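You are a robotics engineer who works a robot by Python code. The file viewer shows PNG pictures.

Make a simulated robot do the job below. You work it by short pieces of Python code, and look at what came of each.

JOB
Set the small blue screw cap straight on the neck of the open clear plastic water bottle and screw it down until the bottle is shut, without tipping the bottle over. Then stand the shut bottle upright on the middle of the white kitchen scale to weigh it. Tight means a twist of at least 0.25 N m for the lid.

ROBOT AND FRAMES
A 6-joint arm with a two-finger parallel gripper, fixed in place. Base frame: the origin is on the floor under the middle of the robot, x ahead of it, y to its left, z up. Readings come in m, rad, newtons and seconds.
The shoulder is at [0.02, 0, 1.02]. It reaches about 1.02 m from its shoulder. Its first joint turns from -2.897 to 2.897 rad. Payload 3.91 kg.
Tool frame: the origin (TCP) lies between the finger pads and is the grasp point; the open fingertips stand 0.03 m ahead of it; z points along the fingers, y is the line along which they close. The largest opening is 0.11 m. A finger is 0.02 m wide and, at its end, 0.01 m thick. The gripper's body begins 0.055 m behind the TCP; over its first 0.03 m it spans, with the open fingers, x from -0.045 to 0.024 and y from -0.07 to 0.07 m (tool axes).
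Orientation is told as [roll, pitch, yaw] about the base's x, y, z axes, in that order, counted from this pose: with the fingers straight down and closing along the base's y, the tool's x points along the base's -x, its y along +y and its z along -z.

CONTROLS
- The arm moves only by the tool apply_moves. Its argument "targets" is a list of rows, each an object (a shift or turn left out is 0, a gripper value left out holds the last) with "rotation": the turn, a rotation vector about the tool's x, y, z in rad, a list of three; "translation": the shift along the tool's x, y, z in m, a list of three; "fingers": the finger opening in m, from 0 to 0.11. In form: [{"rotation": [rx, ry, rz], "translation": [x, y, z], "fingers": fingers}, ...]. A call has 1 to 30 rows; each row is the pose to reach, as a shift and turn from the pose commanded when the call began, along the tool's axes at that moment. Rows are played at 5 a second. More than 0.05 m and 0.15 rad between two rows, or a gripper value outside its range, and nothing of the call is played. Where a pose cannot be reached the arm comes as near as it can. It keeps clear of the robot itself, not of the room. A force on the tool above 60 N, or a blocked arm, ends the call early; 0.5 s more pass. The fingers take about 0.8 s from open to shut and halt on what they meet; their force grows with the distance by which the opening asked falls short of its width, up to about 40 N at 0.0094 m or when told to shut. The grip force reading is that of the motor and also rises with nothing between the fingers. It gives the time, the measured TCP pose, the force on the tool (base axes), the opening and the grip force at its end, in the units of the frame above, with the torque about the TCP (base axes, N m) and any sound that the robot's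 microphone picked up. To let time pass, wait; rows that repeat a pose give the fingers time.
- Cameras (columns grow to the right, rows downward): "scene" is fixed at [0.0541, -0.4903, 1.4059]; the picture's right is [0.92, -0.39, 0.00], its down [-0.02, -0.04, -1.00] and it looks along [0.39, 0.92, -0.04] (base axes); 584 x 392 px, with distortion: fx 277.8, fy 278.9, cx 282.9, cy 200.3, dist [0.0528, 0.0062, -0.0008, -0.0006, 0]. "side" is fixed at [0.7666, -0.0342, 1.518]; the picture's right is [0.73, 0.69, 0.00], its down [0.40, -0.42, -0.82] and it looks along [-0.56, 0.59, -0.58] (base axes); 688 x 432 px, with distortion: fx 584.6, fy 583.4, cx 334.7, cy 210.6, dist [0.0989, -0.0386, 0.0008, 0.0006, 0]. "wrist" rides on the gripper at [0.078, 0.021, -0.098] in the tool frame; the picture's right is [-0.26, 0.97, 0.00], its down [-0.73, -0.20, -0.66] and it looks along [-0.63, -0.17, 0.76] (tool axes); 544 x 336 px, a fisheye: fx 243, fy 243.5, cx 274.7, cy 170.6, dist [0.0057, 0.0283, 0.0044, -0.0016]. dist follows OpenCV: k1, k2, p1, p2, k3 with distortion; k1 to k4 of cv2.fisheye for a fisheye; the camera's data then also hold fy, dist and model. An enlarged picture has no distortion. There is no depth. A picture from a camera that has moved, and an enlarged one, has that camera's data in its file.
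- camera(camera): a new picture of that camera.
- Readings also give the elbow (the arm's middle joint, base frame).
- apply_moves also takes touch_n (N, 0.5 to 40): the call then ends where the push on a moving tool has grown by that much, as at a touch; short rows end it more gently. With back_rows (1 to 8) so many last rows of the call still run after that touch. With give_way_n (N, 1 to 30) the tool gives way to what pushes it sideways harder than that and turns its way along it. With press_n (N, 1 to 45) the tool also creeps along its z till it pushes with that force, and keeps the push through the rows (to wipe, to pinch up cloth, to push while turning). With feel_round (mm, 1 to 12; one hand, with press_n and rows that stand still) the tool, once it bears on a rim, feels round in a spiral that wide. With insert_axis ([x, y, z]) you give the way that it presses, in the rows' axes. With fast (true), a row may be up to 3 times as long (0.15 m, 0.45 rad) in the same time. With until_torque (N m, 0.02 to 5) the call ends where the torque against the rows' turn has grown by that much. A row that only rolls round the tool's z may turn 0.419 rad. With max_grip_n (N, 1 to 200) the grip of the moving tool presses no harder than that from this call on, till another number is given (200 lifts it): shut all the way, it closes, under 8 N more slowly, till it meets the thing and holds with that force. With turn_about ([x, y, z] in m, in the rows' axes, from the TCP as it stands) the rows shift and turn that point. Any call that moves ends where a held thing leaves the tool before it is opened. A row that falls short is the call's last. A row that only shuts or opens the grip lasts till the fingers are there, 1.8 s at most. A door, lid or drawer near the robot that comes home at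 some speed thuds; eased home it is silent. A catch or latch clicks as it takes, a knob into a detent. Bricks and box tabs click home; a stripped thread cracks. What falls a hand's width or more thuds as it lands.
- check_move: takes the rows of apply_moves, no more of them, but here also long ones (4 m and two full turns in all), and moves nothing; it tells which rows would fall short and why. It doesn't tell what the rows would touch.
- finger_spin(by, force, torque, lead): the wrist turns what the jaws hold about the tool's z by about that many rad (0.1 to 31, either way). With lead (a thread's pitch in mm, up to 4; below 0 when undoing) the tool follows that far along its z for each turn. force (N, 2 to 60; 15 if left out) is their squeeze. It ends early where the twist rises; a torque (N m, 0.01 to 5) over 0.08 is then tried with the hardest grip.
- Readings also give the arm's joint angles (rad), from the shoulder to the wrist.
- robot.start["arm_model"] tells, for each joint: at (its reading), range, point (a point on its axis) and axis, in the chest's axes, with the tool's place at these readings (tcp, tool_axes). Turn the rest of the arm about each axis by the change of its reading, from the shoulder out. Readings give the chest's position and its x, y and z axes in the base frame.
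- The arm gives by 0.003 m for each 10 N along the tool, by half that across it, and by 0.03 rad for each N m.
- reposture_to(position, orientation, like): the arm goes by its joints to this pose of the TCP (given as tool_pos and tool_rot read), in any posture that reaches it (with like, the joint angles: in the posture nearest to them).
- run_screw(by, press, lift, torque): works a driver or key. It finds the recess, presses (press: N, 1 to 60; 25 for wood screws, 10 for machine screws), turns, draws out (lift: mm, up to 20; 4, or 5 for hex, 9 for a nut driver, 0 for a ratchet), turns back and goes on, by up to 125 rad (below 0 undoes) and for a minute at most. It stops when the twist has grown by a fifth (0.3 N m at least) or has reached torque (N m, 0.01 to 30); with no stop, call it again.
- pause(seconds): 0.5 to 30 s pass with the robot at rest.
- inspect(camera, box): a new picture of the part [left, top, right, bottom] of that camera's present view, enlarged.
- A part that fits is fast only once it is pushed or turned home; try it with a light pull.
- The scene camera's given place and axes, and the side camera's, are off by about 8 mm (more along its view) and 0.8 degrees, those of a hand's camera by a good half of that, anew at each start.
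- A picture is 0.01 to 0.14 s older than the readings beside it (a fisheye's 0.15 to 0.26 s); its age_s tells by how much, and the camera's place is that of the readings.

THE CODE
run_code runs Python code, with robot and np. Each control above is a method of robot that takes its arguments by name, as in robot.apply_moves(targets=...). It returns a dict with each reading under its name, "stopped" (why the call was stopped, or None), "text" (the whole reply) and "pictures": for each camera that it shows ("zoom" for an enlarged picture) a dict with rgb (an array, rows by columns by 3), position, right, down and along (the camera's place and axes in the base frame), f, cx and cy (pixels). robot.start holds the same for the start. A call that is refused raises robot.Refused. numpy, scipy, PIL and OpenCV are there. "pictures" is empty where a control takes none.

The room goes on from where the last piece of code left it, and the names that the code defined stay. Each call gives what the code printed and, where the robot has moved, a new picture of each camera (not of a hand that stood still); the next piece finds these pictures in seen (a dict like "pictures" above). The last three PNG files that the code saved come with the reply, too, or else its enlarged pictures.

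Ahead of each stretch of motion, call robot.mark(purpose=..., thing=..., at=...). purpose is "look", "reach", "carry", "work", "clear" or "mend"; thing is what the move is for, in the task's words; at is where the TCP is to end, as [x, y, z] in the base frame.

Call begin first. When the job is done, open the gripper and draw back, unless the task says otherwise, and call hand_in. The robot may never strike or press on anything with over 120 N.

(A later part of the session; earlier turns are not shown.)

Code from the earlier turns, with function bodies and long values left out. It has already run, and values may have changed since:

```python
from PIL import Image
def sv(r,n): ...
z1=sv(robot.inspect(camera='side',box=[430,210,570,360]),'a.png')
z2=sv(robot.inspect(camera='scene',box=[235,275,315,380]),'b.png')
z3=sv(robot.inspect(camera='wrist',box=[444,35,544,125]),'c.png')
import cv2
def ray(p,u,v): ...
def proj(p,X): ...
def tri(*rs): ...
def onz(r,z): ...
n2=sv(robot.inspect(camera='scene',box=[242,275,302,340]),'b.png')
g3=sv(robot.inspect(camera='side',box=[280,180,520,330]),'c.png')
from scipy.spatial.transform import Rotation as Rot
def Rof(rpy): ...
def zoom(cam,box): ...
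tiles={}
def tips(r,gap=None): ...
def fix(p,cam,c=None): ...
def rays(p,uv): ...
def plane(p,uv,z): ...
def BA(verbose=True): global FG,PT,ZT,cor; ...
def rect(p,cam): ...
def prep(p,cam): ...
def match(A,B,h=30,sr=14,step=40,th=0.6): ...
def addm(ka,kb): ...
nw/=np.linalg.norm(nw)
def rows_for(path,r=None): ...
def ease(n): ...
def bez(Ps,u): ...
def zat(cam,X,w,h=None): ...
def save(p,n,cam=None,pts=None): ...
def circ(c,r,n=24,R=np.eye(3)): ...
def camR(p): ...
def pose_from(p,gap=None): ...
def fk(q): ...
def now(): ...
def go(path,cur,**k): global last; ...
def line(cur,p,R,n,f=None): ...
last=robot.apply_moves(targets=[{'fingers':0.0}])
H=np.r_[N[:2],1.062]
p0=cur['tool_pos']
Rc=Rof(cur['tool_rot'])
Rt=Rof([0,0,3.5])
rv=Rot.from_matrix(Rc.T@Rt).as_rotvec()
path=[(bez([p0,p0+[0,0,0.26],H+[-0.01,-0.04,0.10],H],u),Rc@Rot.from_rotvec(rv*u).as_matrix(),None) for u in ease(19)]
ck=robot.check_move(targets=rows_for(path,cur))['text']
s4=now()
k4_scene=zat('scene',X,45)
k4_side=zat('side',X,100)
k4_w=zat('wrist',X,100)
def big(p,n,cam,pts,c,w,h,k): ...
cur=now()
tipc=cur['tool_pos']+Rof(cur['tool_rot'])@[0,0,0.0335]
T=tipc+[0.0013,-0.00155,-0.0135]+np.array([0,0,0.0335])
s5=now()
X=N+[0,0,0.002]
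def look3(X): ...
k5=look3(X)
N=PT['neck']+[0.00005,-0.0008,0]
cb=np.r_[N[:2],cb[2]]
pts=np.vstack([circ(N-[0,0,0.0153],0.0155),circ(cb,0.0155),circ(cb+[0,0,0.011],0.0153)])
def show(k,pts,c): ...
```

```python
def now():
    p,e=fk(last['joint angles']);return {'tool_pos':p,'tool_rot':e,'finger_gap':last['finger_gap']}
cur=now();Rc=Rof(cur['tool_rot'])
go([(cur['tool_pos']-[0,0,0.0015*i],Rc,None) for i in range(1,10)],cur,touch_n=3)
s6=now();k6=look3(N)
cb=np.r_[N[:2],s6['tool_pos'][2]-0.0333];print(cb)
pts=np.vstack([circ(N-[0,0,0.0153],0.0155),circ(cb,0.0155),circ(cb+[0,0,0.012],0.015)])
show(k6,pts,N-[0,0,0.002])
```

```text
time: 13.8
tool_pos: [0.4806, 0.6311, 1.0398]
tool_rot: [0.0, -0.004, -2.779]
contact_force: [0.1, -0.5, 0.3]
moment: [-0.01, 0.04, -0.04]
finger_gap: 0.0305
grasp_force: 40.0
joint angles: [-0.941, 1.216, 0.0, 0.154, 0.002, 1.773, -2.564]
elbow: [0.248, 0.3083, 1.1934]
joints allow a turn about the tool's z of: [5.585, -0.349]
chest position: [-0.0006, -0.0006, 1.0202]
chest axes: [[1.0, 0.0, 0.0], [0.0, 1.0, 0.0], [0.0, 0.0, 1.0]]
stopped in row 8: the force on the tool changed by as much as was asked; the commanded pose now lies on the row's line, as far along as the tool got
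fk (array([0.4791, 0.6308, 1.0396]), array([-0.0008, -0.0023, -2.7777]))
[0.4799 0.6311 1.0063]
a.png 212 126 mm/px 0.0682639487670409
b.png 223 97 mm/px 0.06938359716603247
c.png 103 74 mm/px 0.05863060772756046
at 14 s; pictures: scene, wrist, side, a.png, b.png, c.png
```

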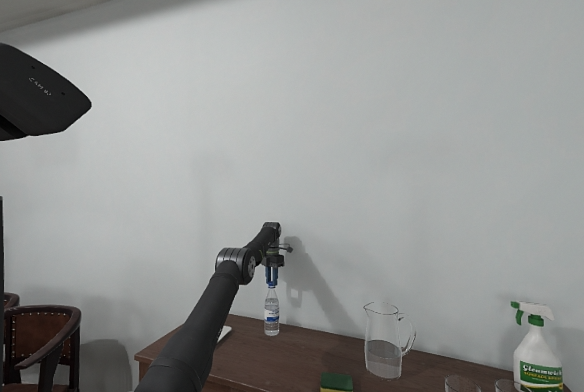

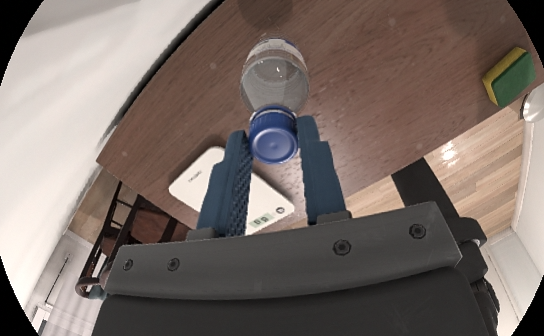

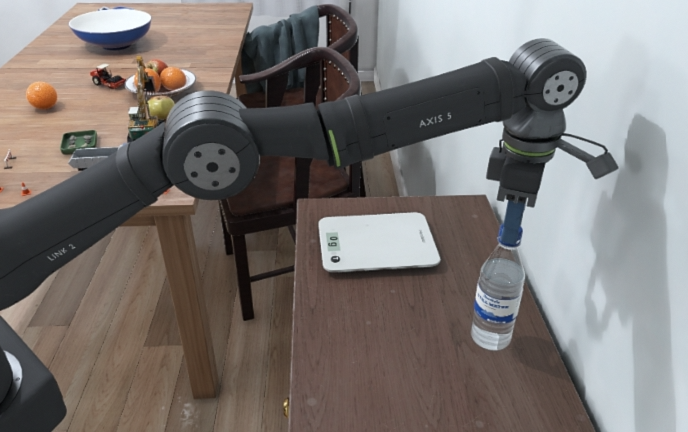

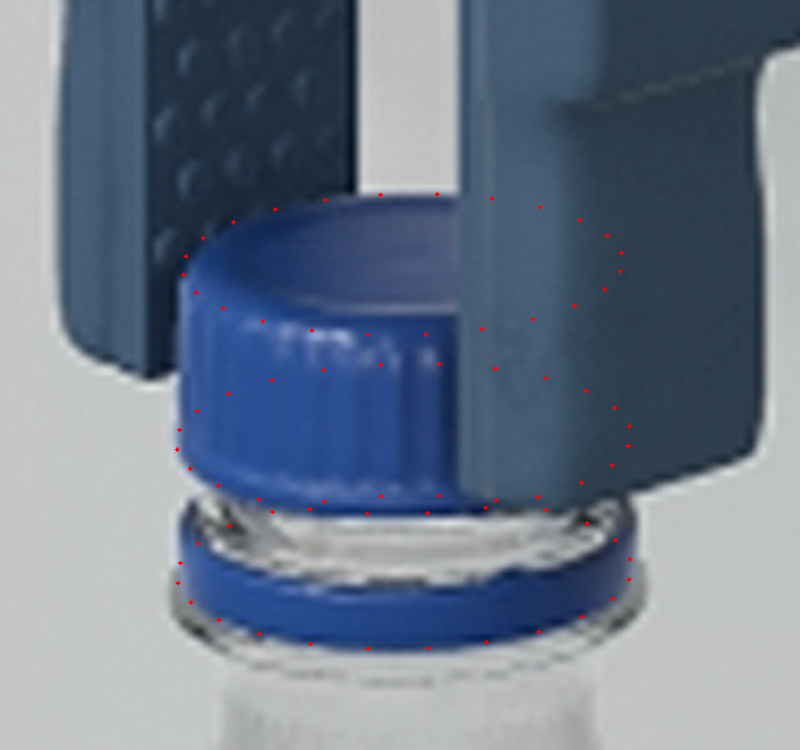

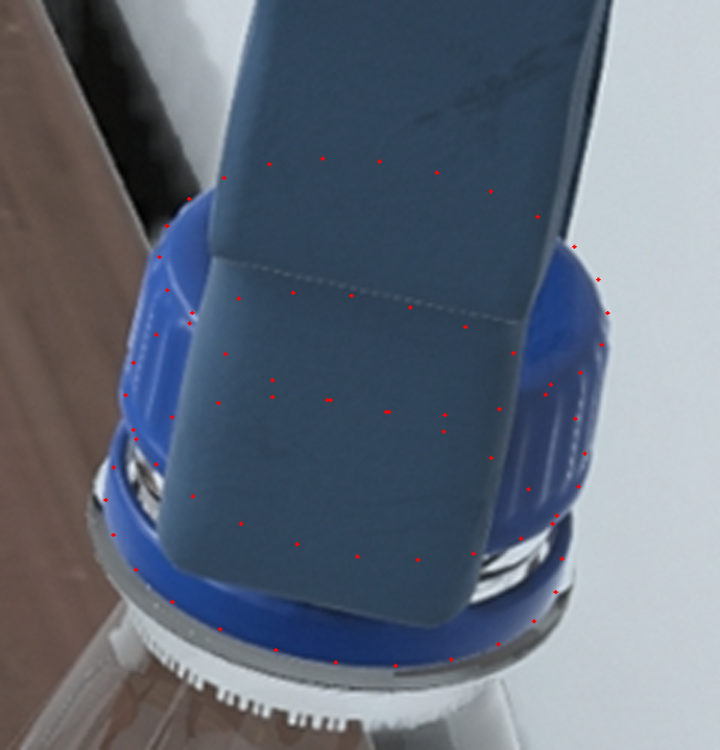

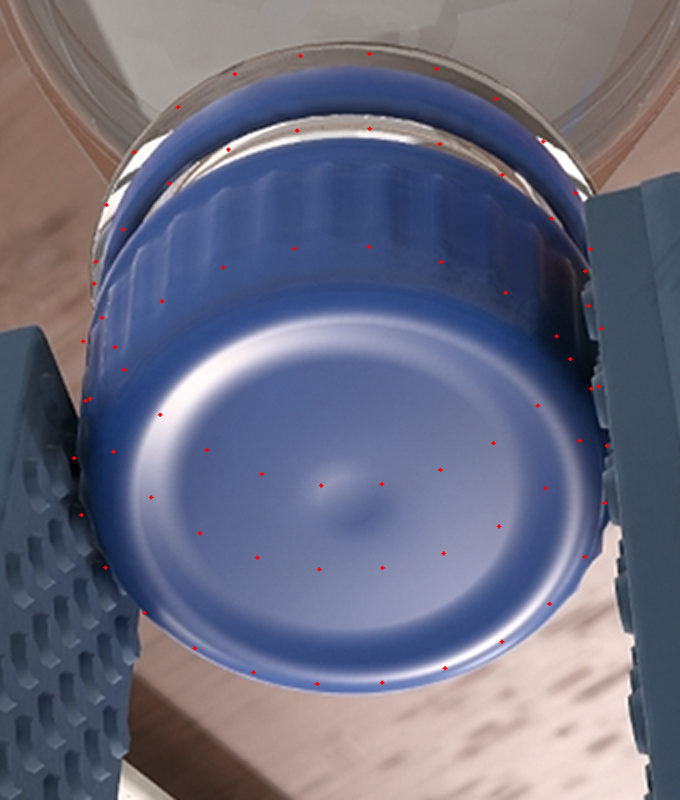

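```python
robot.mark(purpose='work',thing='small blue screw cap',at=[float(N[0]),float(N[1]),1.035])
lab0=zoom('side',[455,255,545,355]);labs0=zoom('scene',[250,300,295,340])
def rolls(total,step=0.28,ramp=2,f=None):
    n=int(np.ceil(abs(total)/step))+ramp
    w=np.ones(n)
    for i in range(ramp):w[i]=w[-1-i]=(i+1)/(ramp+1)
    a=np.cumsum(w)/w.sum()*total
    return [dict({'rotation':[0,0,float(x)]},**({} if f is None else {'fingers':f})) for x in a]
def do(rows,**k):
    global last
    last=robot.apply_moves(targets=rows,**k);print(last['text']);print('fk',fk(last['joint angles']));return last
def check():
    k=look3(N)
    pts=np.vstack([circ(N-[0,0,0.0153],0.0155)])
    big(k[0],'a.png','scene',pts,N-[0,0,0.002],200,150,4);big(k[2],'c.png','wrist',None,N-[0,0,0.002],340,400,2)
    l=zoom('side',[455,255,545,355]);l2=zoom('scene',[250,300,295,340])
    Image.fromarray(np.vstack([np.hstack([lab0['rgb'][:,170:520],l['rgb'][:,170:520]]),np.hstack([labs0['rgb'][:,117:467],l2['rgb'][:,117:467]])])).save('b.png')
    return k,l,l2
do(rolls(1.8),press_n=8,until_torque=0.2)
ck1=check()
```

```text
time: 16.0
tool_pos: [0.4799, 0.6308, 1.0382]
tool_rot: [-0.004, -0.005, 1.708]
contact_force: [0.4, -0.8, 8.8]
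moment: [-0.03, 0.08, 0.04]
finger_gap: 0.0305
grasp_force: 39.9
joint angles: [-0.941, 1.203, 0.0, 0.185, 0.0, 1.749, -0.768]
elbow: [0.2451, 0.3063, 1.2021]
joints allow a turn about the tool's z of: [3.665, -2.094]
chest position: [-0.0007, -0.0008, 1.0202]
chest axes: [[1.0, 0.0, 0.0001], [0.0, 1.0, 0.0002], [-0.0001, -0.0002, 1.0]]
fk (array([0.4793, 0.6303, 1.0374]), array([-0.0032, -0.0032,  1.7091]))
a.png 192 126 mm/px 0.08532993595880112
c.png 99 70 mm/px 0.0583759916486548
at 16 s; pictures: scene, wrist, side, a.png, c.png, b.png
```

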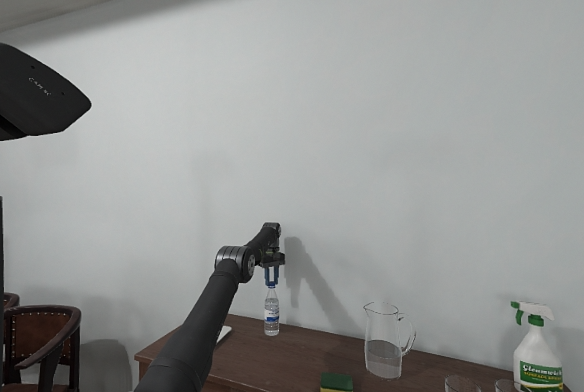

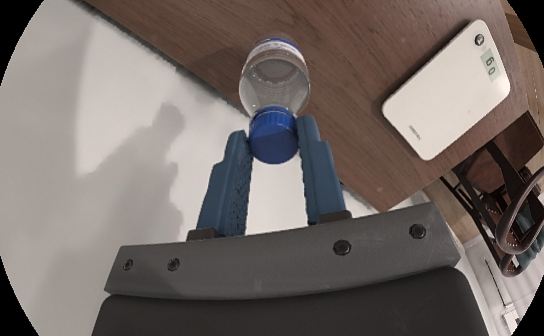

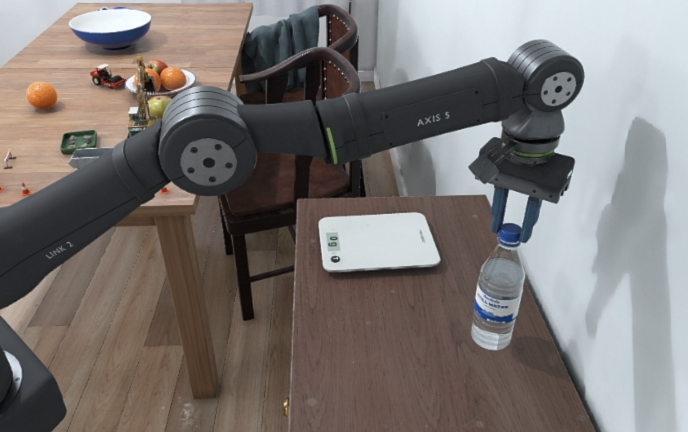

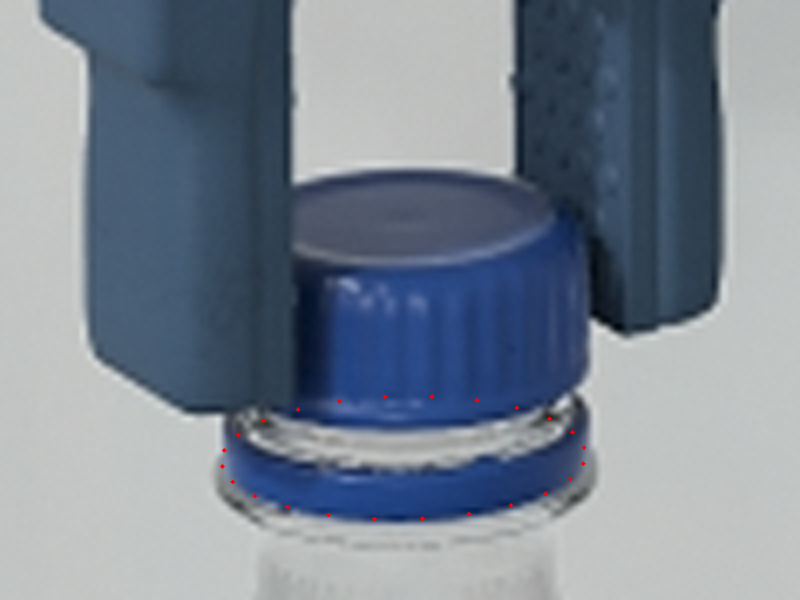

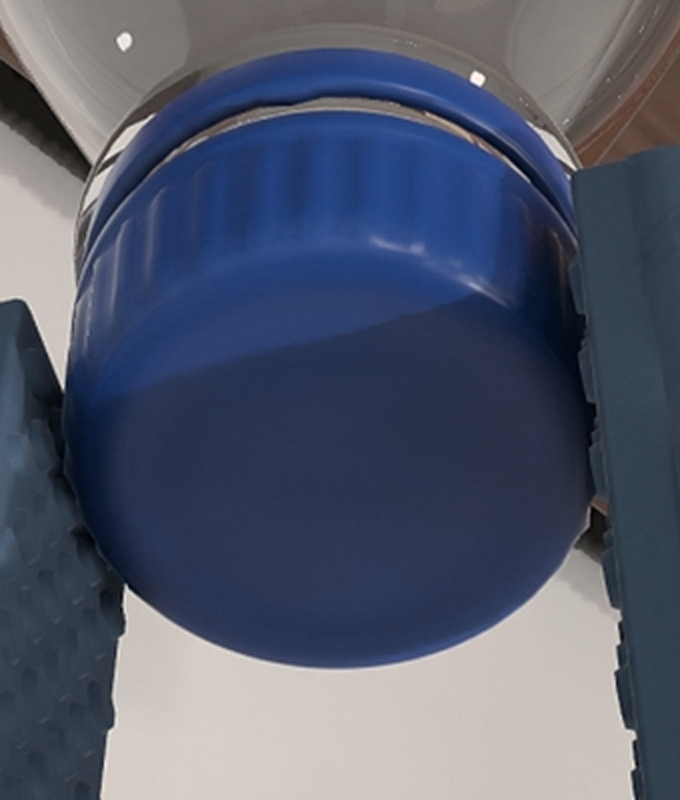

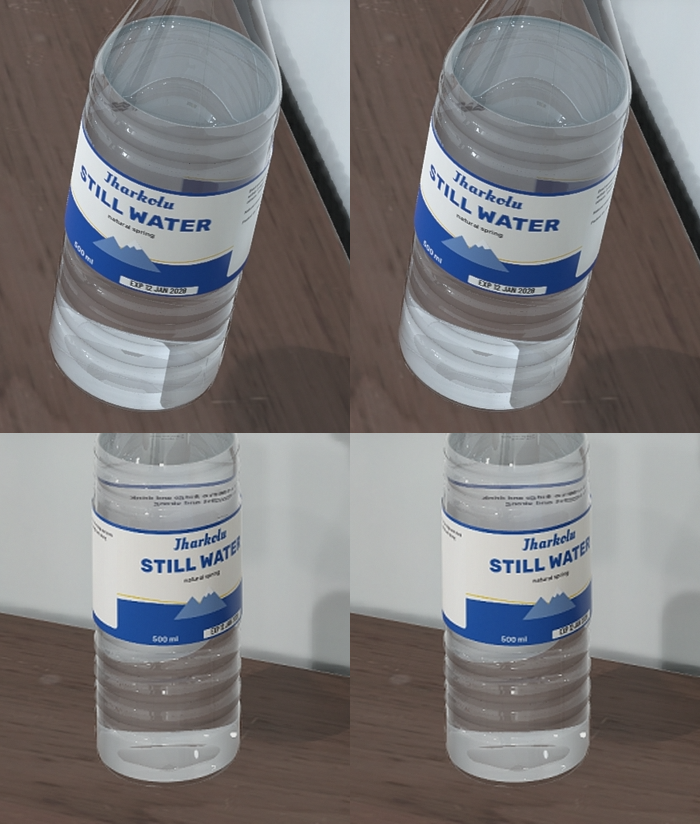

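```python
do(rolls(3.1),press_n=12,until_torque=0.13)
ck2=check()
```

```text
time: 19.4
tool_pos: [0.4791, 0.6305, 1.0365]
tool_rot: [-0.001, -0.002, -1.289]
contact_force: [0.5, -0.9, 1.3]
moment: [-0.06, 0.05, 0.01]
finger_gap: 0.0305
grasp_force: 40.1
joint angles: [-0.942, 1.208, 0.0, 0.18, -0.002, 1.756, 2.232]
elbow: [0.2439, 0.311, 1.1971]
joints allow a turn about the tool's z of: [0.698, -5.236]
chest position: [-0.0006, -0.0006, 1.0202]
chest axes: [[1.0, 0.0, 0.0], [0.0, 1.0, 0.0], [0.0, 0.0, 1.0]]
stopped in row 14: the torque grew by the amount asked; the commanded pose is now the measured one
fk (array([0.4787, 0.6302, 1.0355]), array([-0.0007, -0.0031, -1.2903]))
a.png 192 126 mm/px 0.08532993595880112
c.png 103 73 mm/px 0.05786113041354789
at 19 s; pictures: scene, wrist, side, a.png, c.png, b.png
```

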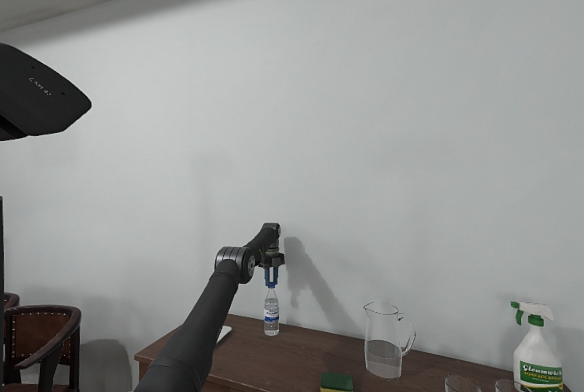

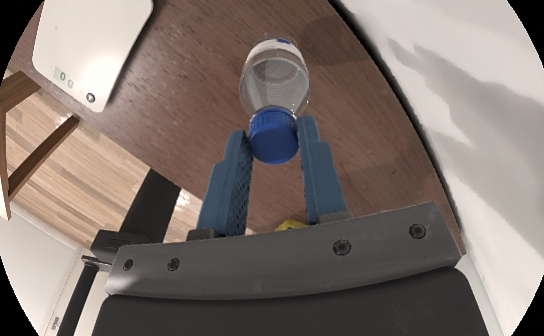

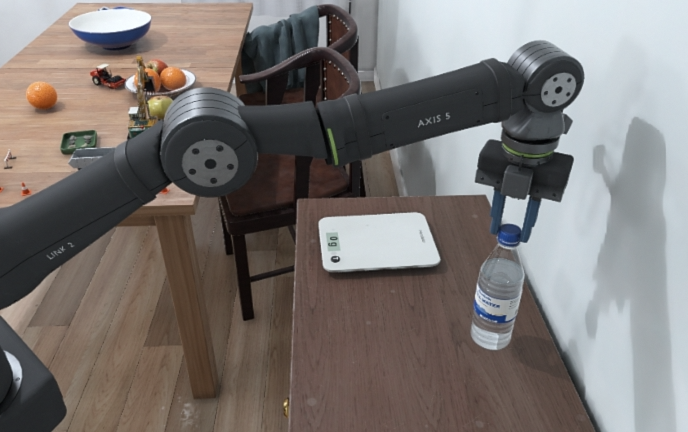

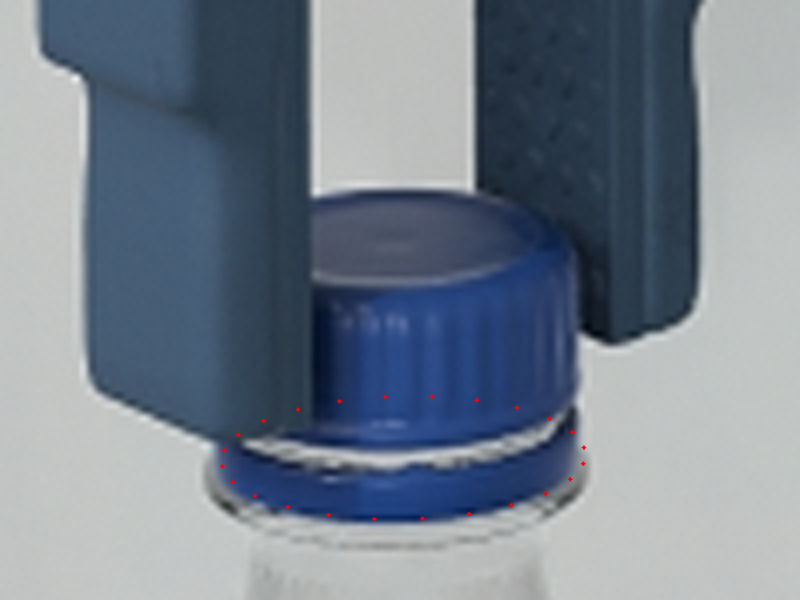

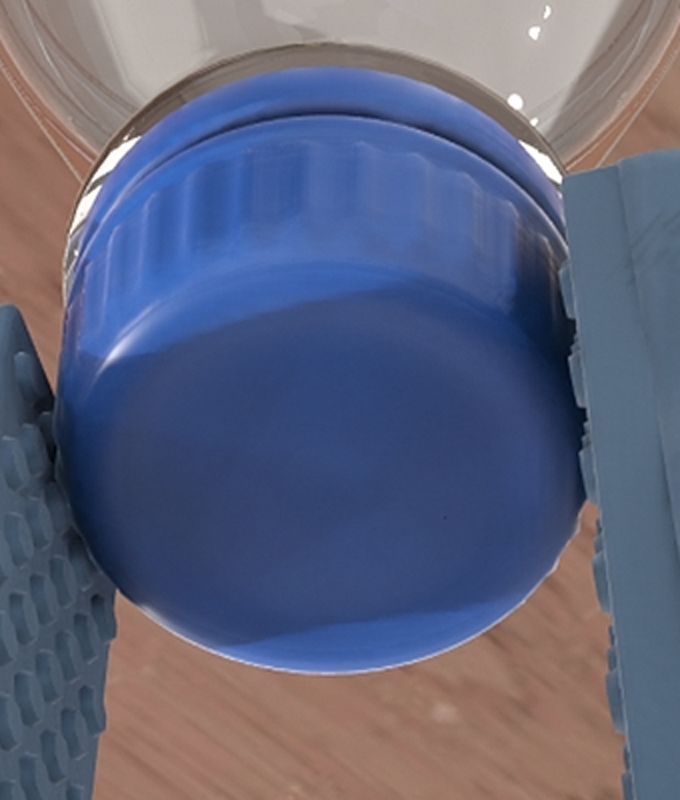

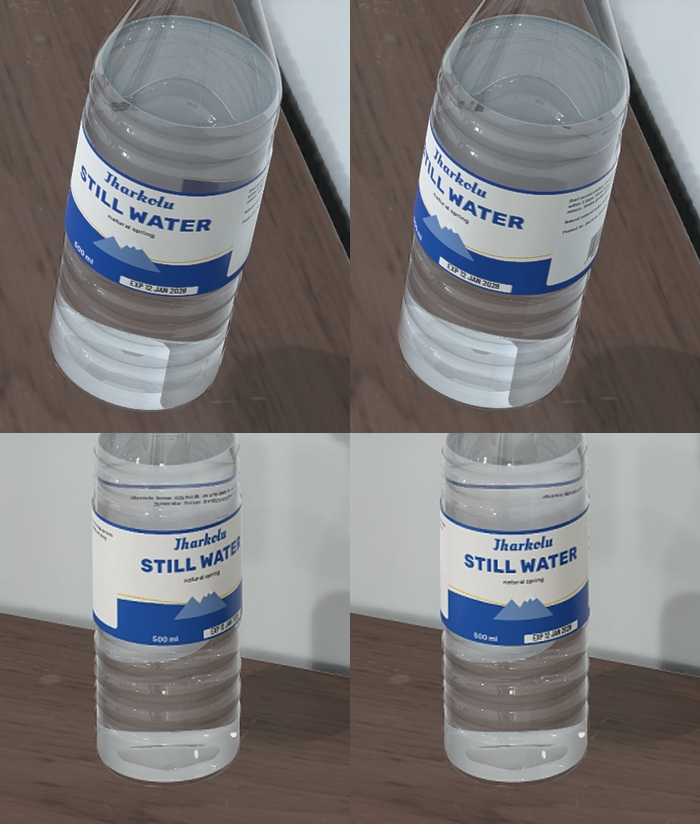

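```python
wa=zoom('side',[520,90,687,260]);wb=zoom('scene',[255,215,335,295]);wc=zoom('wrist',[380,20,543,230])
for p,n in((wa,'a.png'),(wb,'b.png'),(wc,'c.png')):
    im=p['rgb'].astype(float);Image.fromarray(np.clip((im-90)*2,0,255).astype(np.uint8)).save(n)
```

```text
at 19 s; pictures: a.png, b.png, c.png
```

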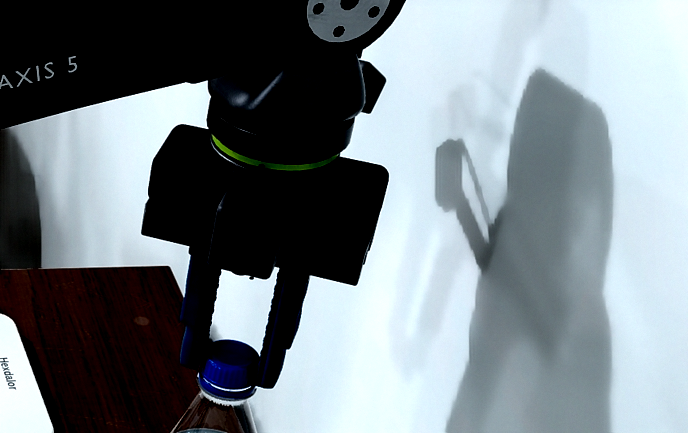

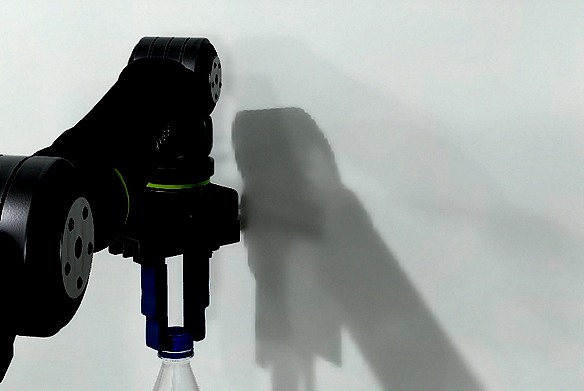

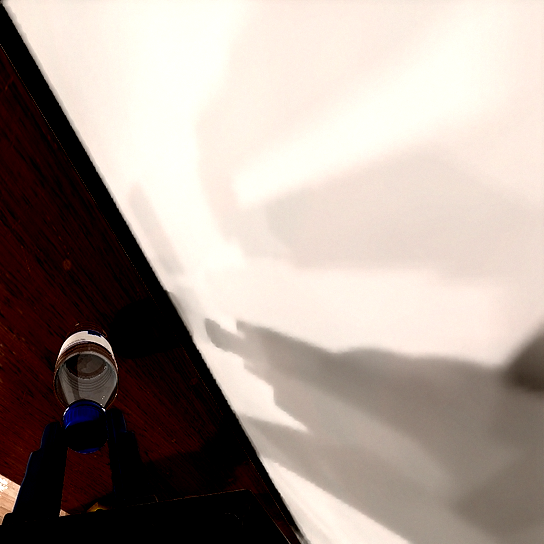

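```python
for a,b in(((540,67),(238,110)),((600,105),(300,107))):
    w,e=tri(ray(fix(wa,'side'),*a),ray(fix(wb,'scene'),*b));print(w,e,(w-N)@nw)
w,e=tri(ray(fix(z1,'side'),596,307),ray(fix(n2,'scene'),427,172));print(w,e,(w-N)@nw)
w,e=tri(ray(fix(z1,'side'),596,307),ray(fix(z3,'wrist'),276,522));print(w,e,(w-N)@nw)
# camera housing corner seen from the side camera
o,d=ray(fix(wa,'side'),387,80)
for z in(1.135,1.145,1.16):
    X=onz((o,d),z);print(X-N,np.linalg.norm((X-N)[:2]),np.arctan2(*(X-N)[1::-1]),(X-N)@nw)
```

```text
[0.5714 0.7026 1.1955] [0.0004, 0.0004] 0.11533461299320474
[0.6129 0.6551 1.2046] [0.0018, 0.0018] 0.11155313274036197
[0.603  0.6682 0.8958] [0.0034, 0.0034] 0.11365580356572978
[0.6013 0.6677 0.8951] [0.0039, 0.0039] 0.1121160752849016
[-0.001   0.1352  0.1225] 0.1352444696022286 1.5778800231151426 0.09424934617909043
[0.0065 0.1141 0.1325] 0.11430426835632157 1.5142342163887659 0.08470923002972851
[0.0176 0.0824 0.1475] 0.08429804275057357 1.3605672972699203 0.07039905580568584
at 19 s; pictures: none, as the robot has not moved
```

```python
lab0,labs0=ck2[1],ck2[2]
do([{} if False else {'rotation':[0,0,0]}]*5,press_n=34)
ck3=check()
```

```text
time: 20.5
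tool_pos: [0.4787, 0.6301, 1.0364]
tool_rot: [0.007, 0.002, -1.29]
contact_force: [1.6, 2.4, 34.9]
mean force: [0.8, 0.91, 22.59]
moment: [-0.2, 0.13, -0.04]
finger_gap: 0.0305
grasp_force: 40.0
joint angles: [-0.942, 1.197, 0.0, 0.199, -0.003, 1.738, 2.232]
elbow: [0.242, 0.3076, 1.2023]
joints allow a turn about the tool's z of: [0.698, -5.236]
chest position: [0.0001, 0.0001, 1.0202]
chest axes: [[1.0, 0.0, 0.0005], [0.0, 1.0, 0.0007], [-0.0005, -0.0007, 1.0]]
fk (array([0.4791, 0.6304, 1.0365]), array([ 0.0078,  0.0022, -1.2904]))
a.png 192 126 mm/px 0.08532993595880112
c.png 100 73 mm/px 0.057678270215534254
at 21 s; pictures: scene, wrist, side, a.png, c.png, b.png
```

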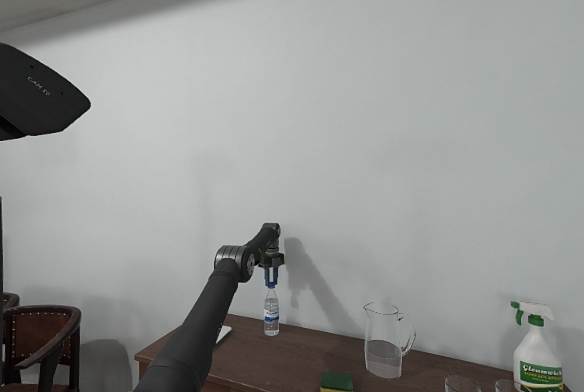

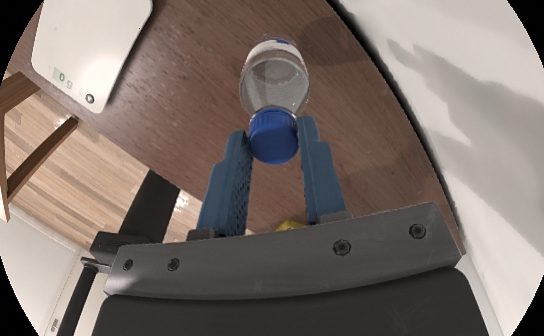

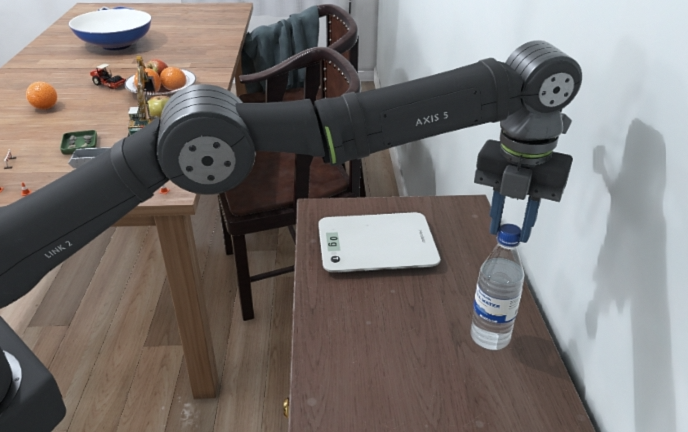

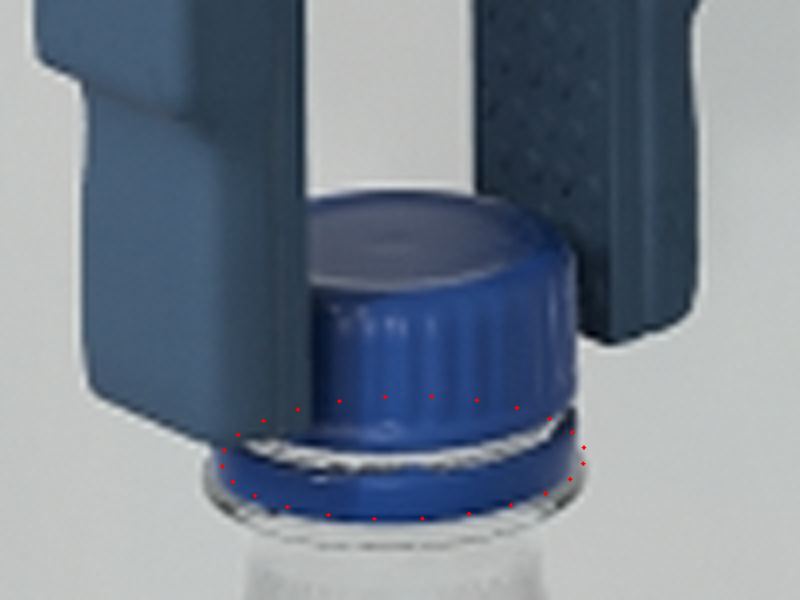

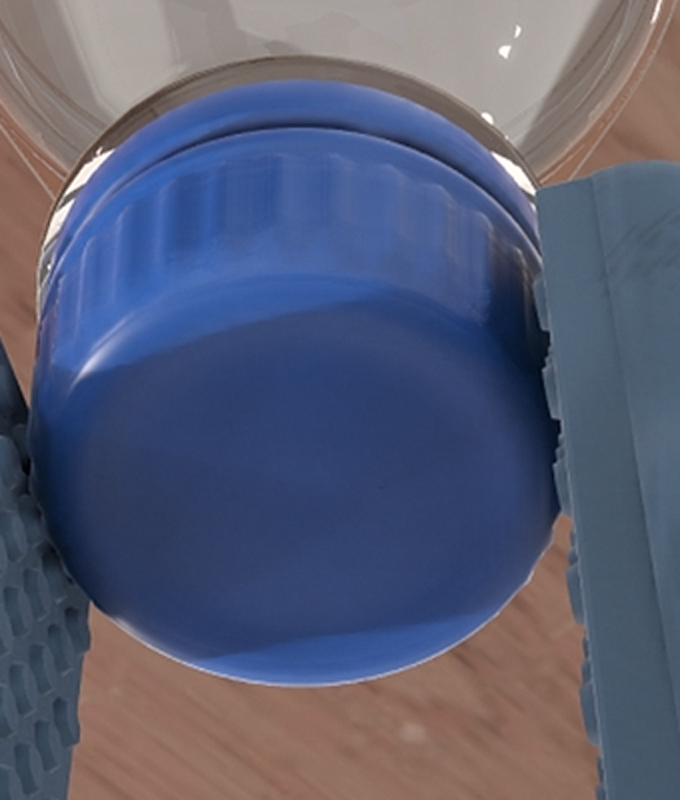

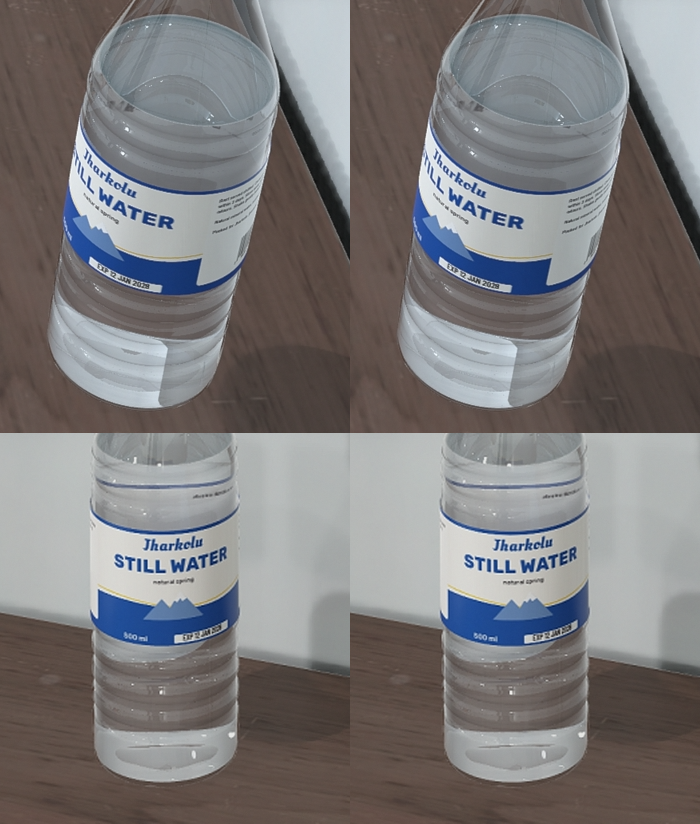

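```python
do([{'rotation':[0,0,0.03*i]} for i in range(1,8)],press_n=36,until_torque=0.42)
ck4=check()
```

```text
time: 23.9
tool_pos: [0.4779, 0.6297, 1.0343]
tool_rot: [-0.001, 0.008, -1.487]
contact_force: [-0.1, -0.9, 35.1]
moment: [-0.03, 0.23, 0.35]
finger_gap: 0.0305
grasp_force: 39.8
joint angles: [-0.941, 1.196, 0.0, 0.204, 0.005, 1.737, 2.428]
elbow: [0.2431, 0.3085, 1.1994]
joints allow a turn about the tool's z of: [0.524, -5.411]
chest position: [-0.0001, -0.0, 1.0202]
chest axes: [[1.0, 0.0, 0.0006], [0.0, 1.0, 0.0008], [-0.0006, -0.0008, 1.0]]
fk (array([0.4781, 0.6303, 1.0353]), array([-0.0007,  0.0066, -1.4861]))
a.png 192 126 mm/px 0.08532993595880112
c.png 102 69 mm/px 0.057093058545947255
at 24 s; pictures: scene, wrist, side, a.png, c.png, b.png
```

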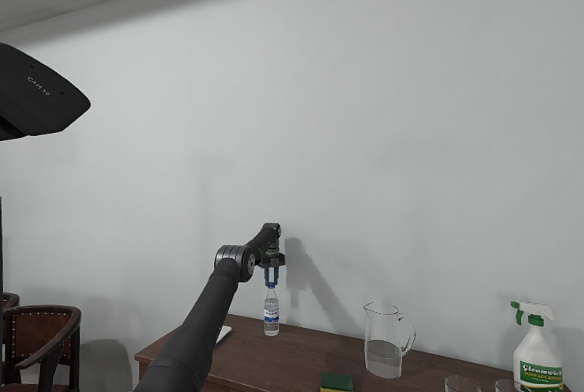

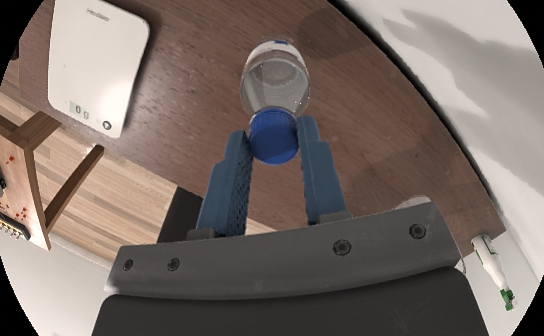

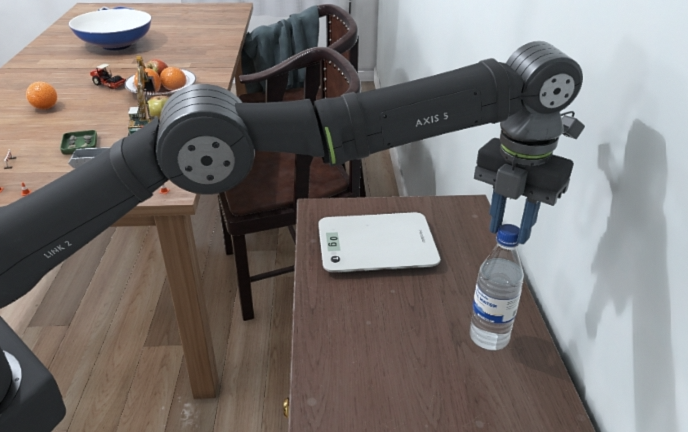

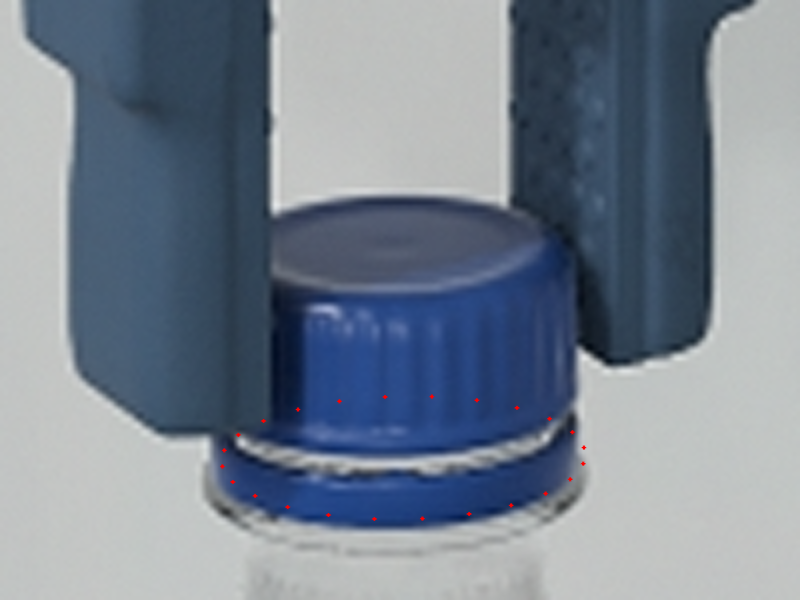

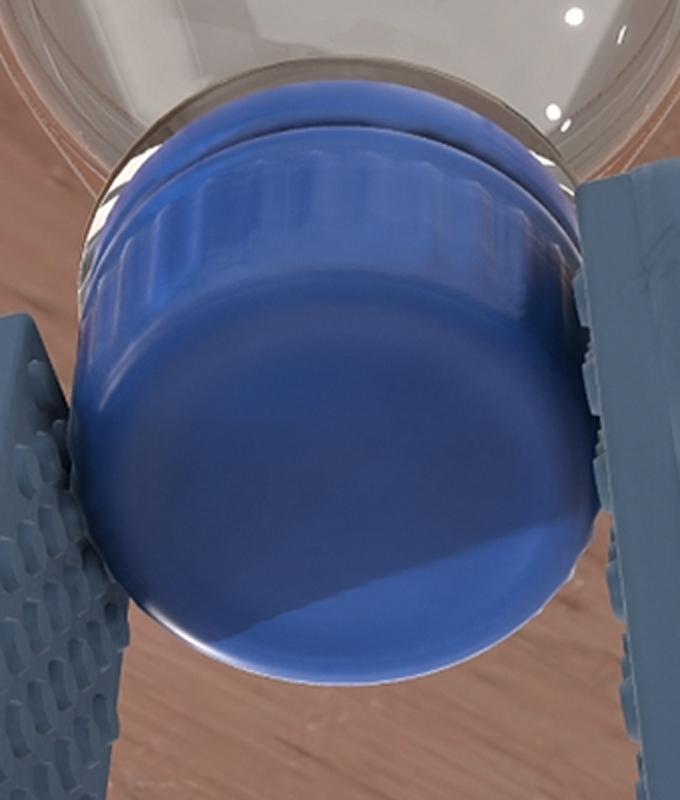

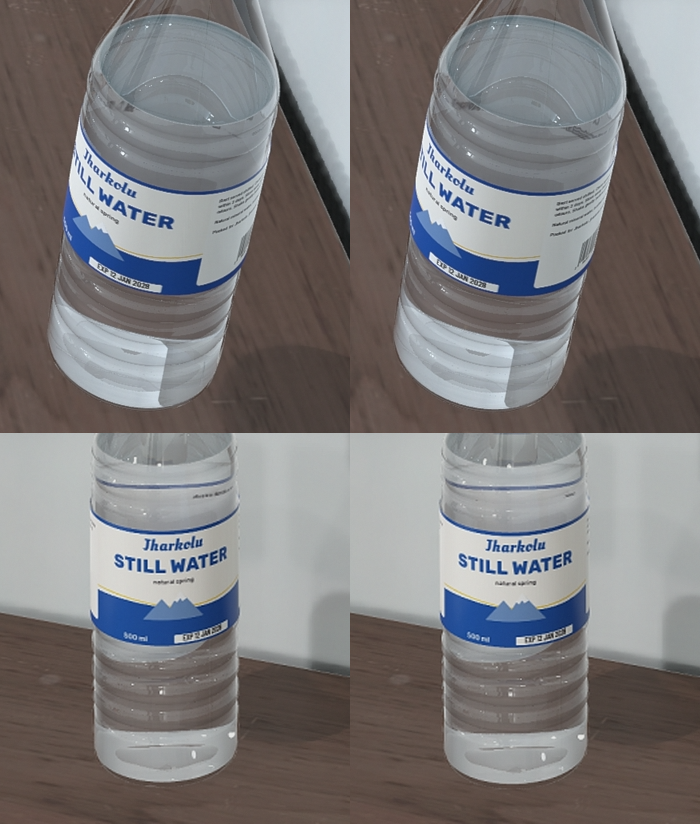

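```python
lab0,labs0=ck4[1],ck4[2]
do([{'rotation':[0,0,a]} for a in(0.005,0.015,0.035,0.06,0.085,0.10)],press_n=44,until_torque=0.2)
ck5=check()
```

```text
time: 25.4
tool_pos: [0.4774, 0.6296, 1.0341]
tool_rot: [0.008, 0.014, -1.587]
contact_force: [-0.6, -0.6, 44.6]
moment: [-0.14, 0.21, 0.4]
finger_gap: 0.0305
grasp_force: 40.2
joint angles: [-0.942, 1.183, 0.0, 0.23, 0.003, 1.714, 2.529]
elbow: [0.2433, 0.3049, 1.2071]
joints allow a turn about the tool's z of: [0.349, -5.411]
chest position: [-0.0001, -0.0002, 1.0202]
chest axes: [[1.0, 0.0, 0.0007], [0.0, 1.0, 0.0009], [-0.0007, -0.0009, 1.0]]
fk (array([0.4778, 0.6307, 1.0351]), array([ 0.006 ,  0.0136, -1.5864]))
a.png 192 126 mm/px 0.08532993595880112
c.png 101 74 mm/px 0.057281140351445235
at 25 s; pictures: scene, wrist, side, a.png, c.png, b.png
```

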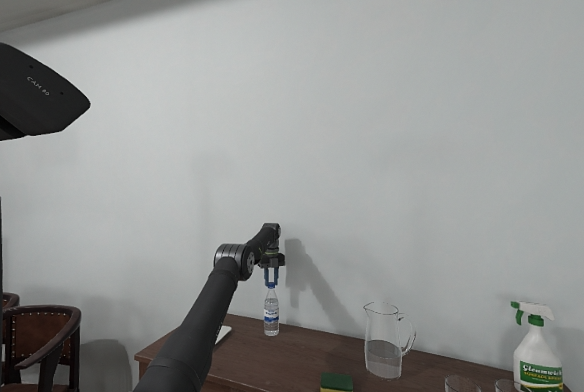

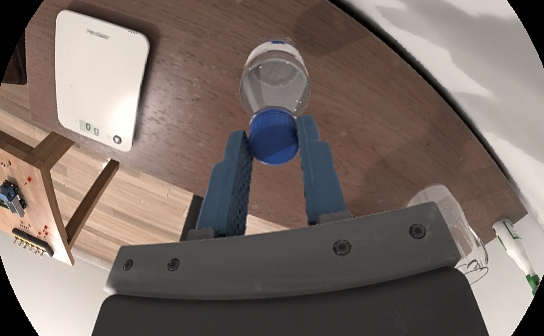

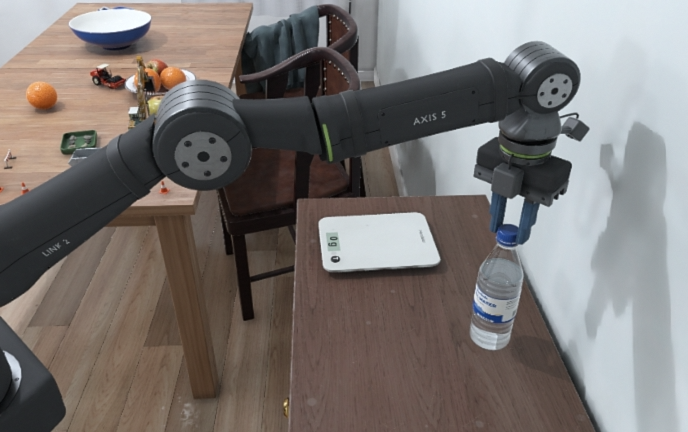

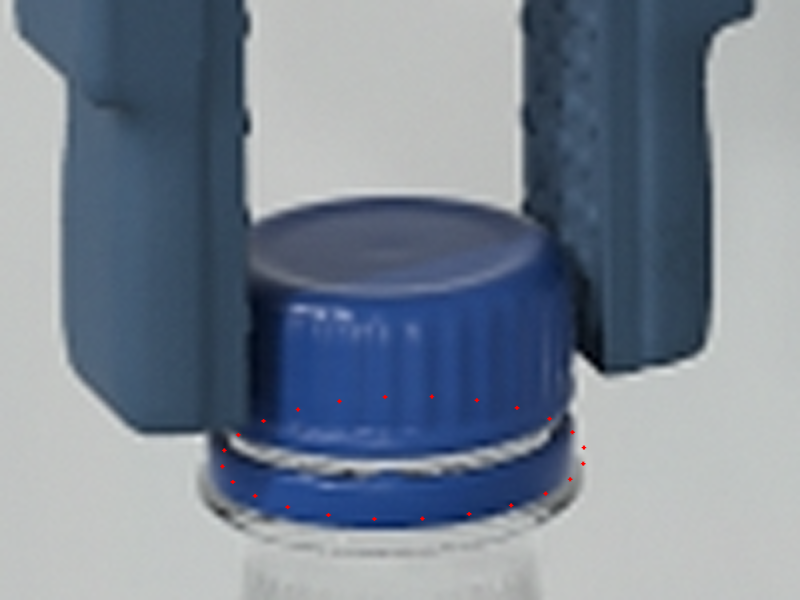

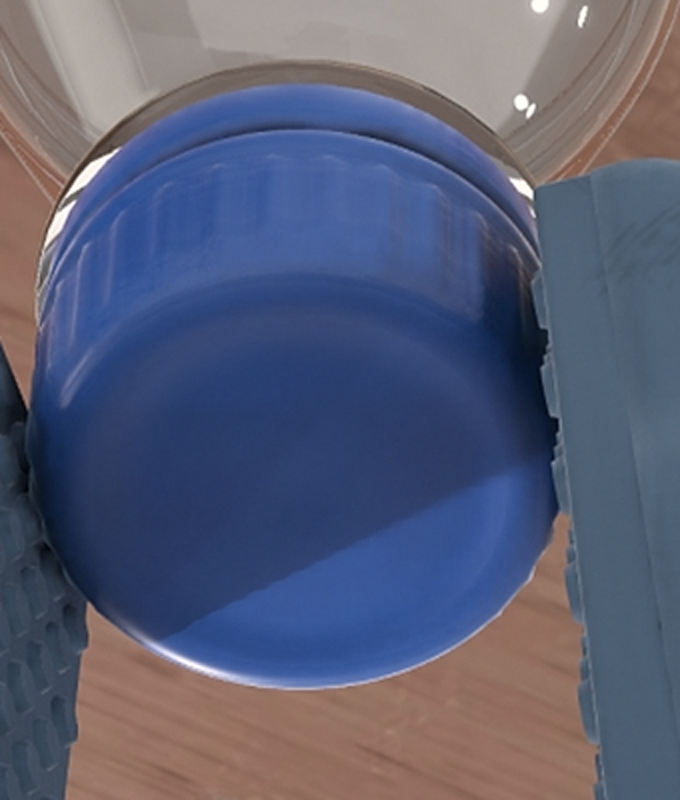

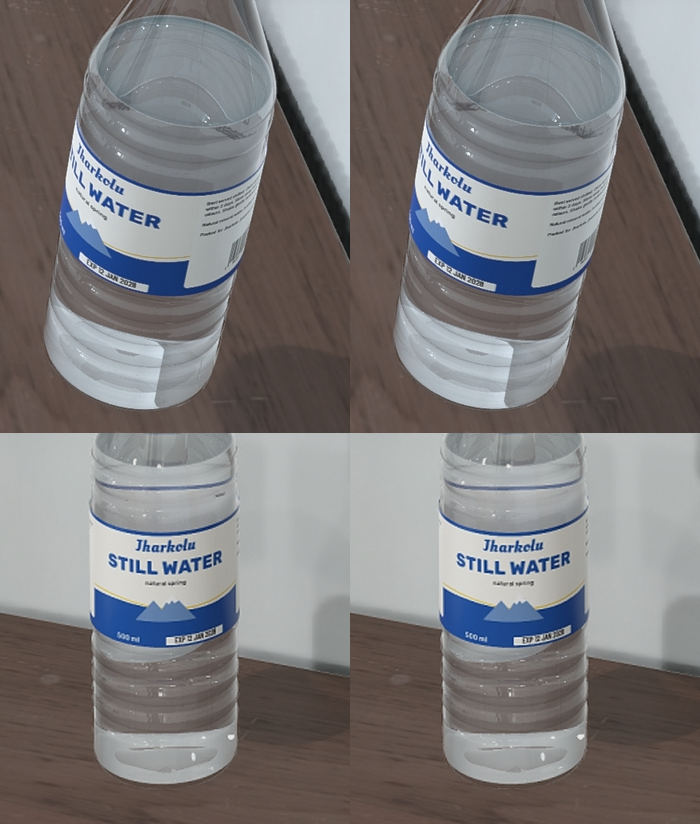

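```python
sc1=zoom('side',[305,195,455,290]);sc2=zoom('scene',[165,315,240,362]);sc3=zoom('wrist',[50,5,160,155])
print('T',tri(ray(fix(g3,'side'),160,228),ray(fix(z3,'wrist'),340,102),ray(fix(z2,'scene'),7,279)))
print('text',tri(ray(fix(g3,'side'),410,164),ray(fix(z3,'wrist'),490,158),ray(fix(z2,'scene'),59,191)))
Image.fromarray(sc1['rgb']).save('a.png');Image.fromarray(tiles['scene'][0]['rgb']).save('b.png');Image.fromarray(sc3['rgb']).save('c.png')
```

```text
T (array([0.1763, 0.5903, 0.8184]), [0.0003, 0.0008, 0.0007])
text (array([0.2537, 0.7572, 0.8182]), [0.0009, 0.001, 0.0005])
at 25 s; pictures: a.png, b.png, c.png
```

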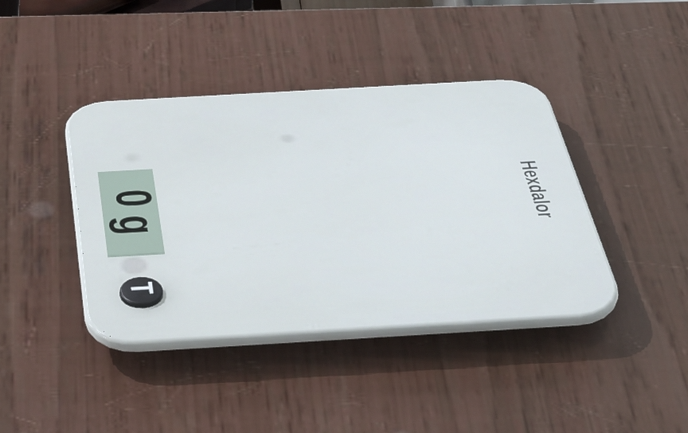

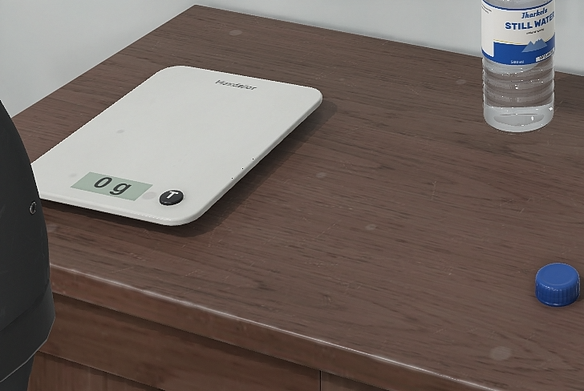

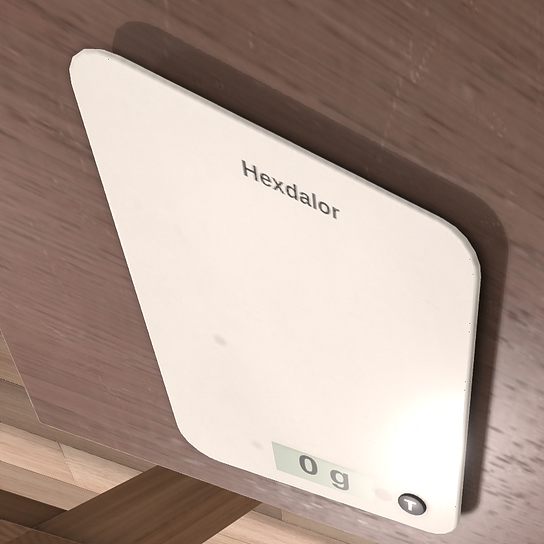

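```python
ZS=0.817
for p,cam,seed in((sc1,'side',(340,210)),(sc3,'wrist',(280,300))):
    m=(p['rgb'].min(2)>150).astype(np.uint8);n,l=cv2.connectedComponents(m);m=(l==l[seed[1],seed[0]]).astype(np.uint8)
    c=max(cv2.findContours(m,cv2.RETR_EXTERNAL,cv2.CHAIN_APPROX_NONE)[0],key=len)[:,0].astype(float)
    W=plane(fix(p,cam),c,ZS-0.001);rr=cv2.minAreaRect((W[:,:2]*1000).astype(np.float32));print(cam,rr)
    if cam=='side':SC=np.array(rr[0])/1000
print('display inner edge',onz(ray(fix(sc1,'side'),159,211),ZS))
for d in ([0,0,-0.01],[0,0,-0.02],[0,0,-0.03],[0,0,-0.04],[0,0,-0.05]):
    print(d,robot.check_move(targets=[{'translation':d}])['text'])
```

```text
side ((192.69638061523438, 690.4287719726562), (220.73995971679688, 170.77474975585938), 48.000587463378906)
wrist ((204.8855438232422, 665.8108520507812), (248.65951538085938, 221.50596618652344), 47.642921447753906)
display inner edge [0.1437 0.6357 0.817 ]
[0, 0, -0.01] every row is in reach
[0, 0, -0.02] every row is in reach
[0, 0, -0.03] every row is in reach
[0, 0, -0.04] every row is in reach
[0, 0, -0.05] every row is in reach
at 25 s; pictures: scene, wrist, side
```

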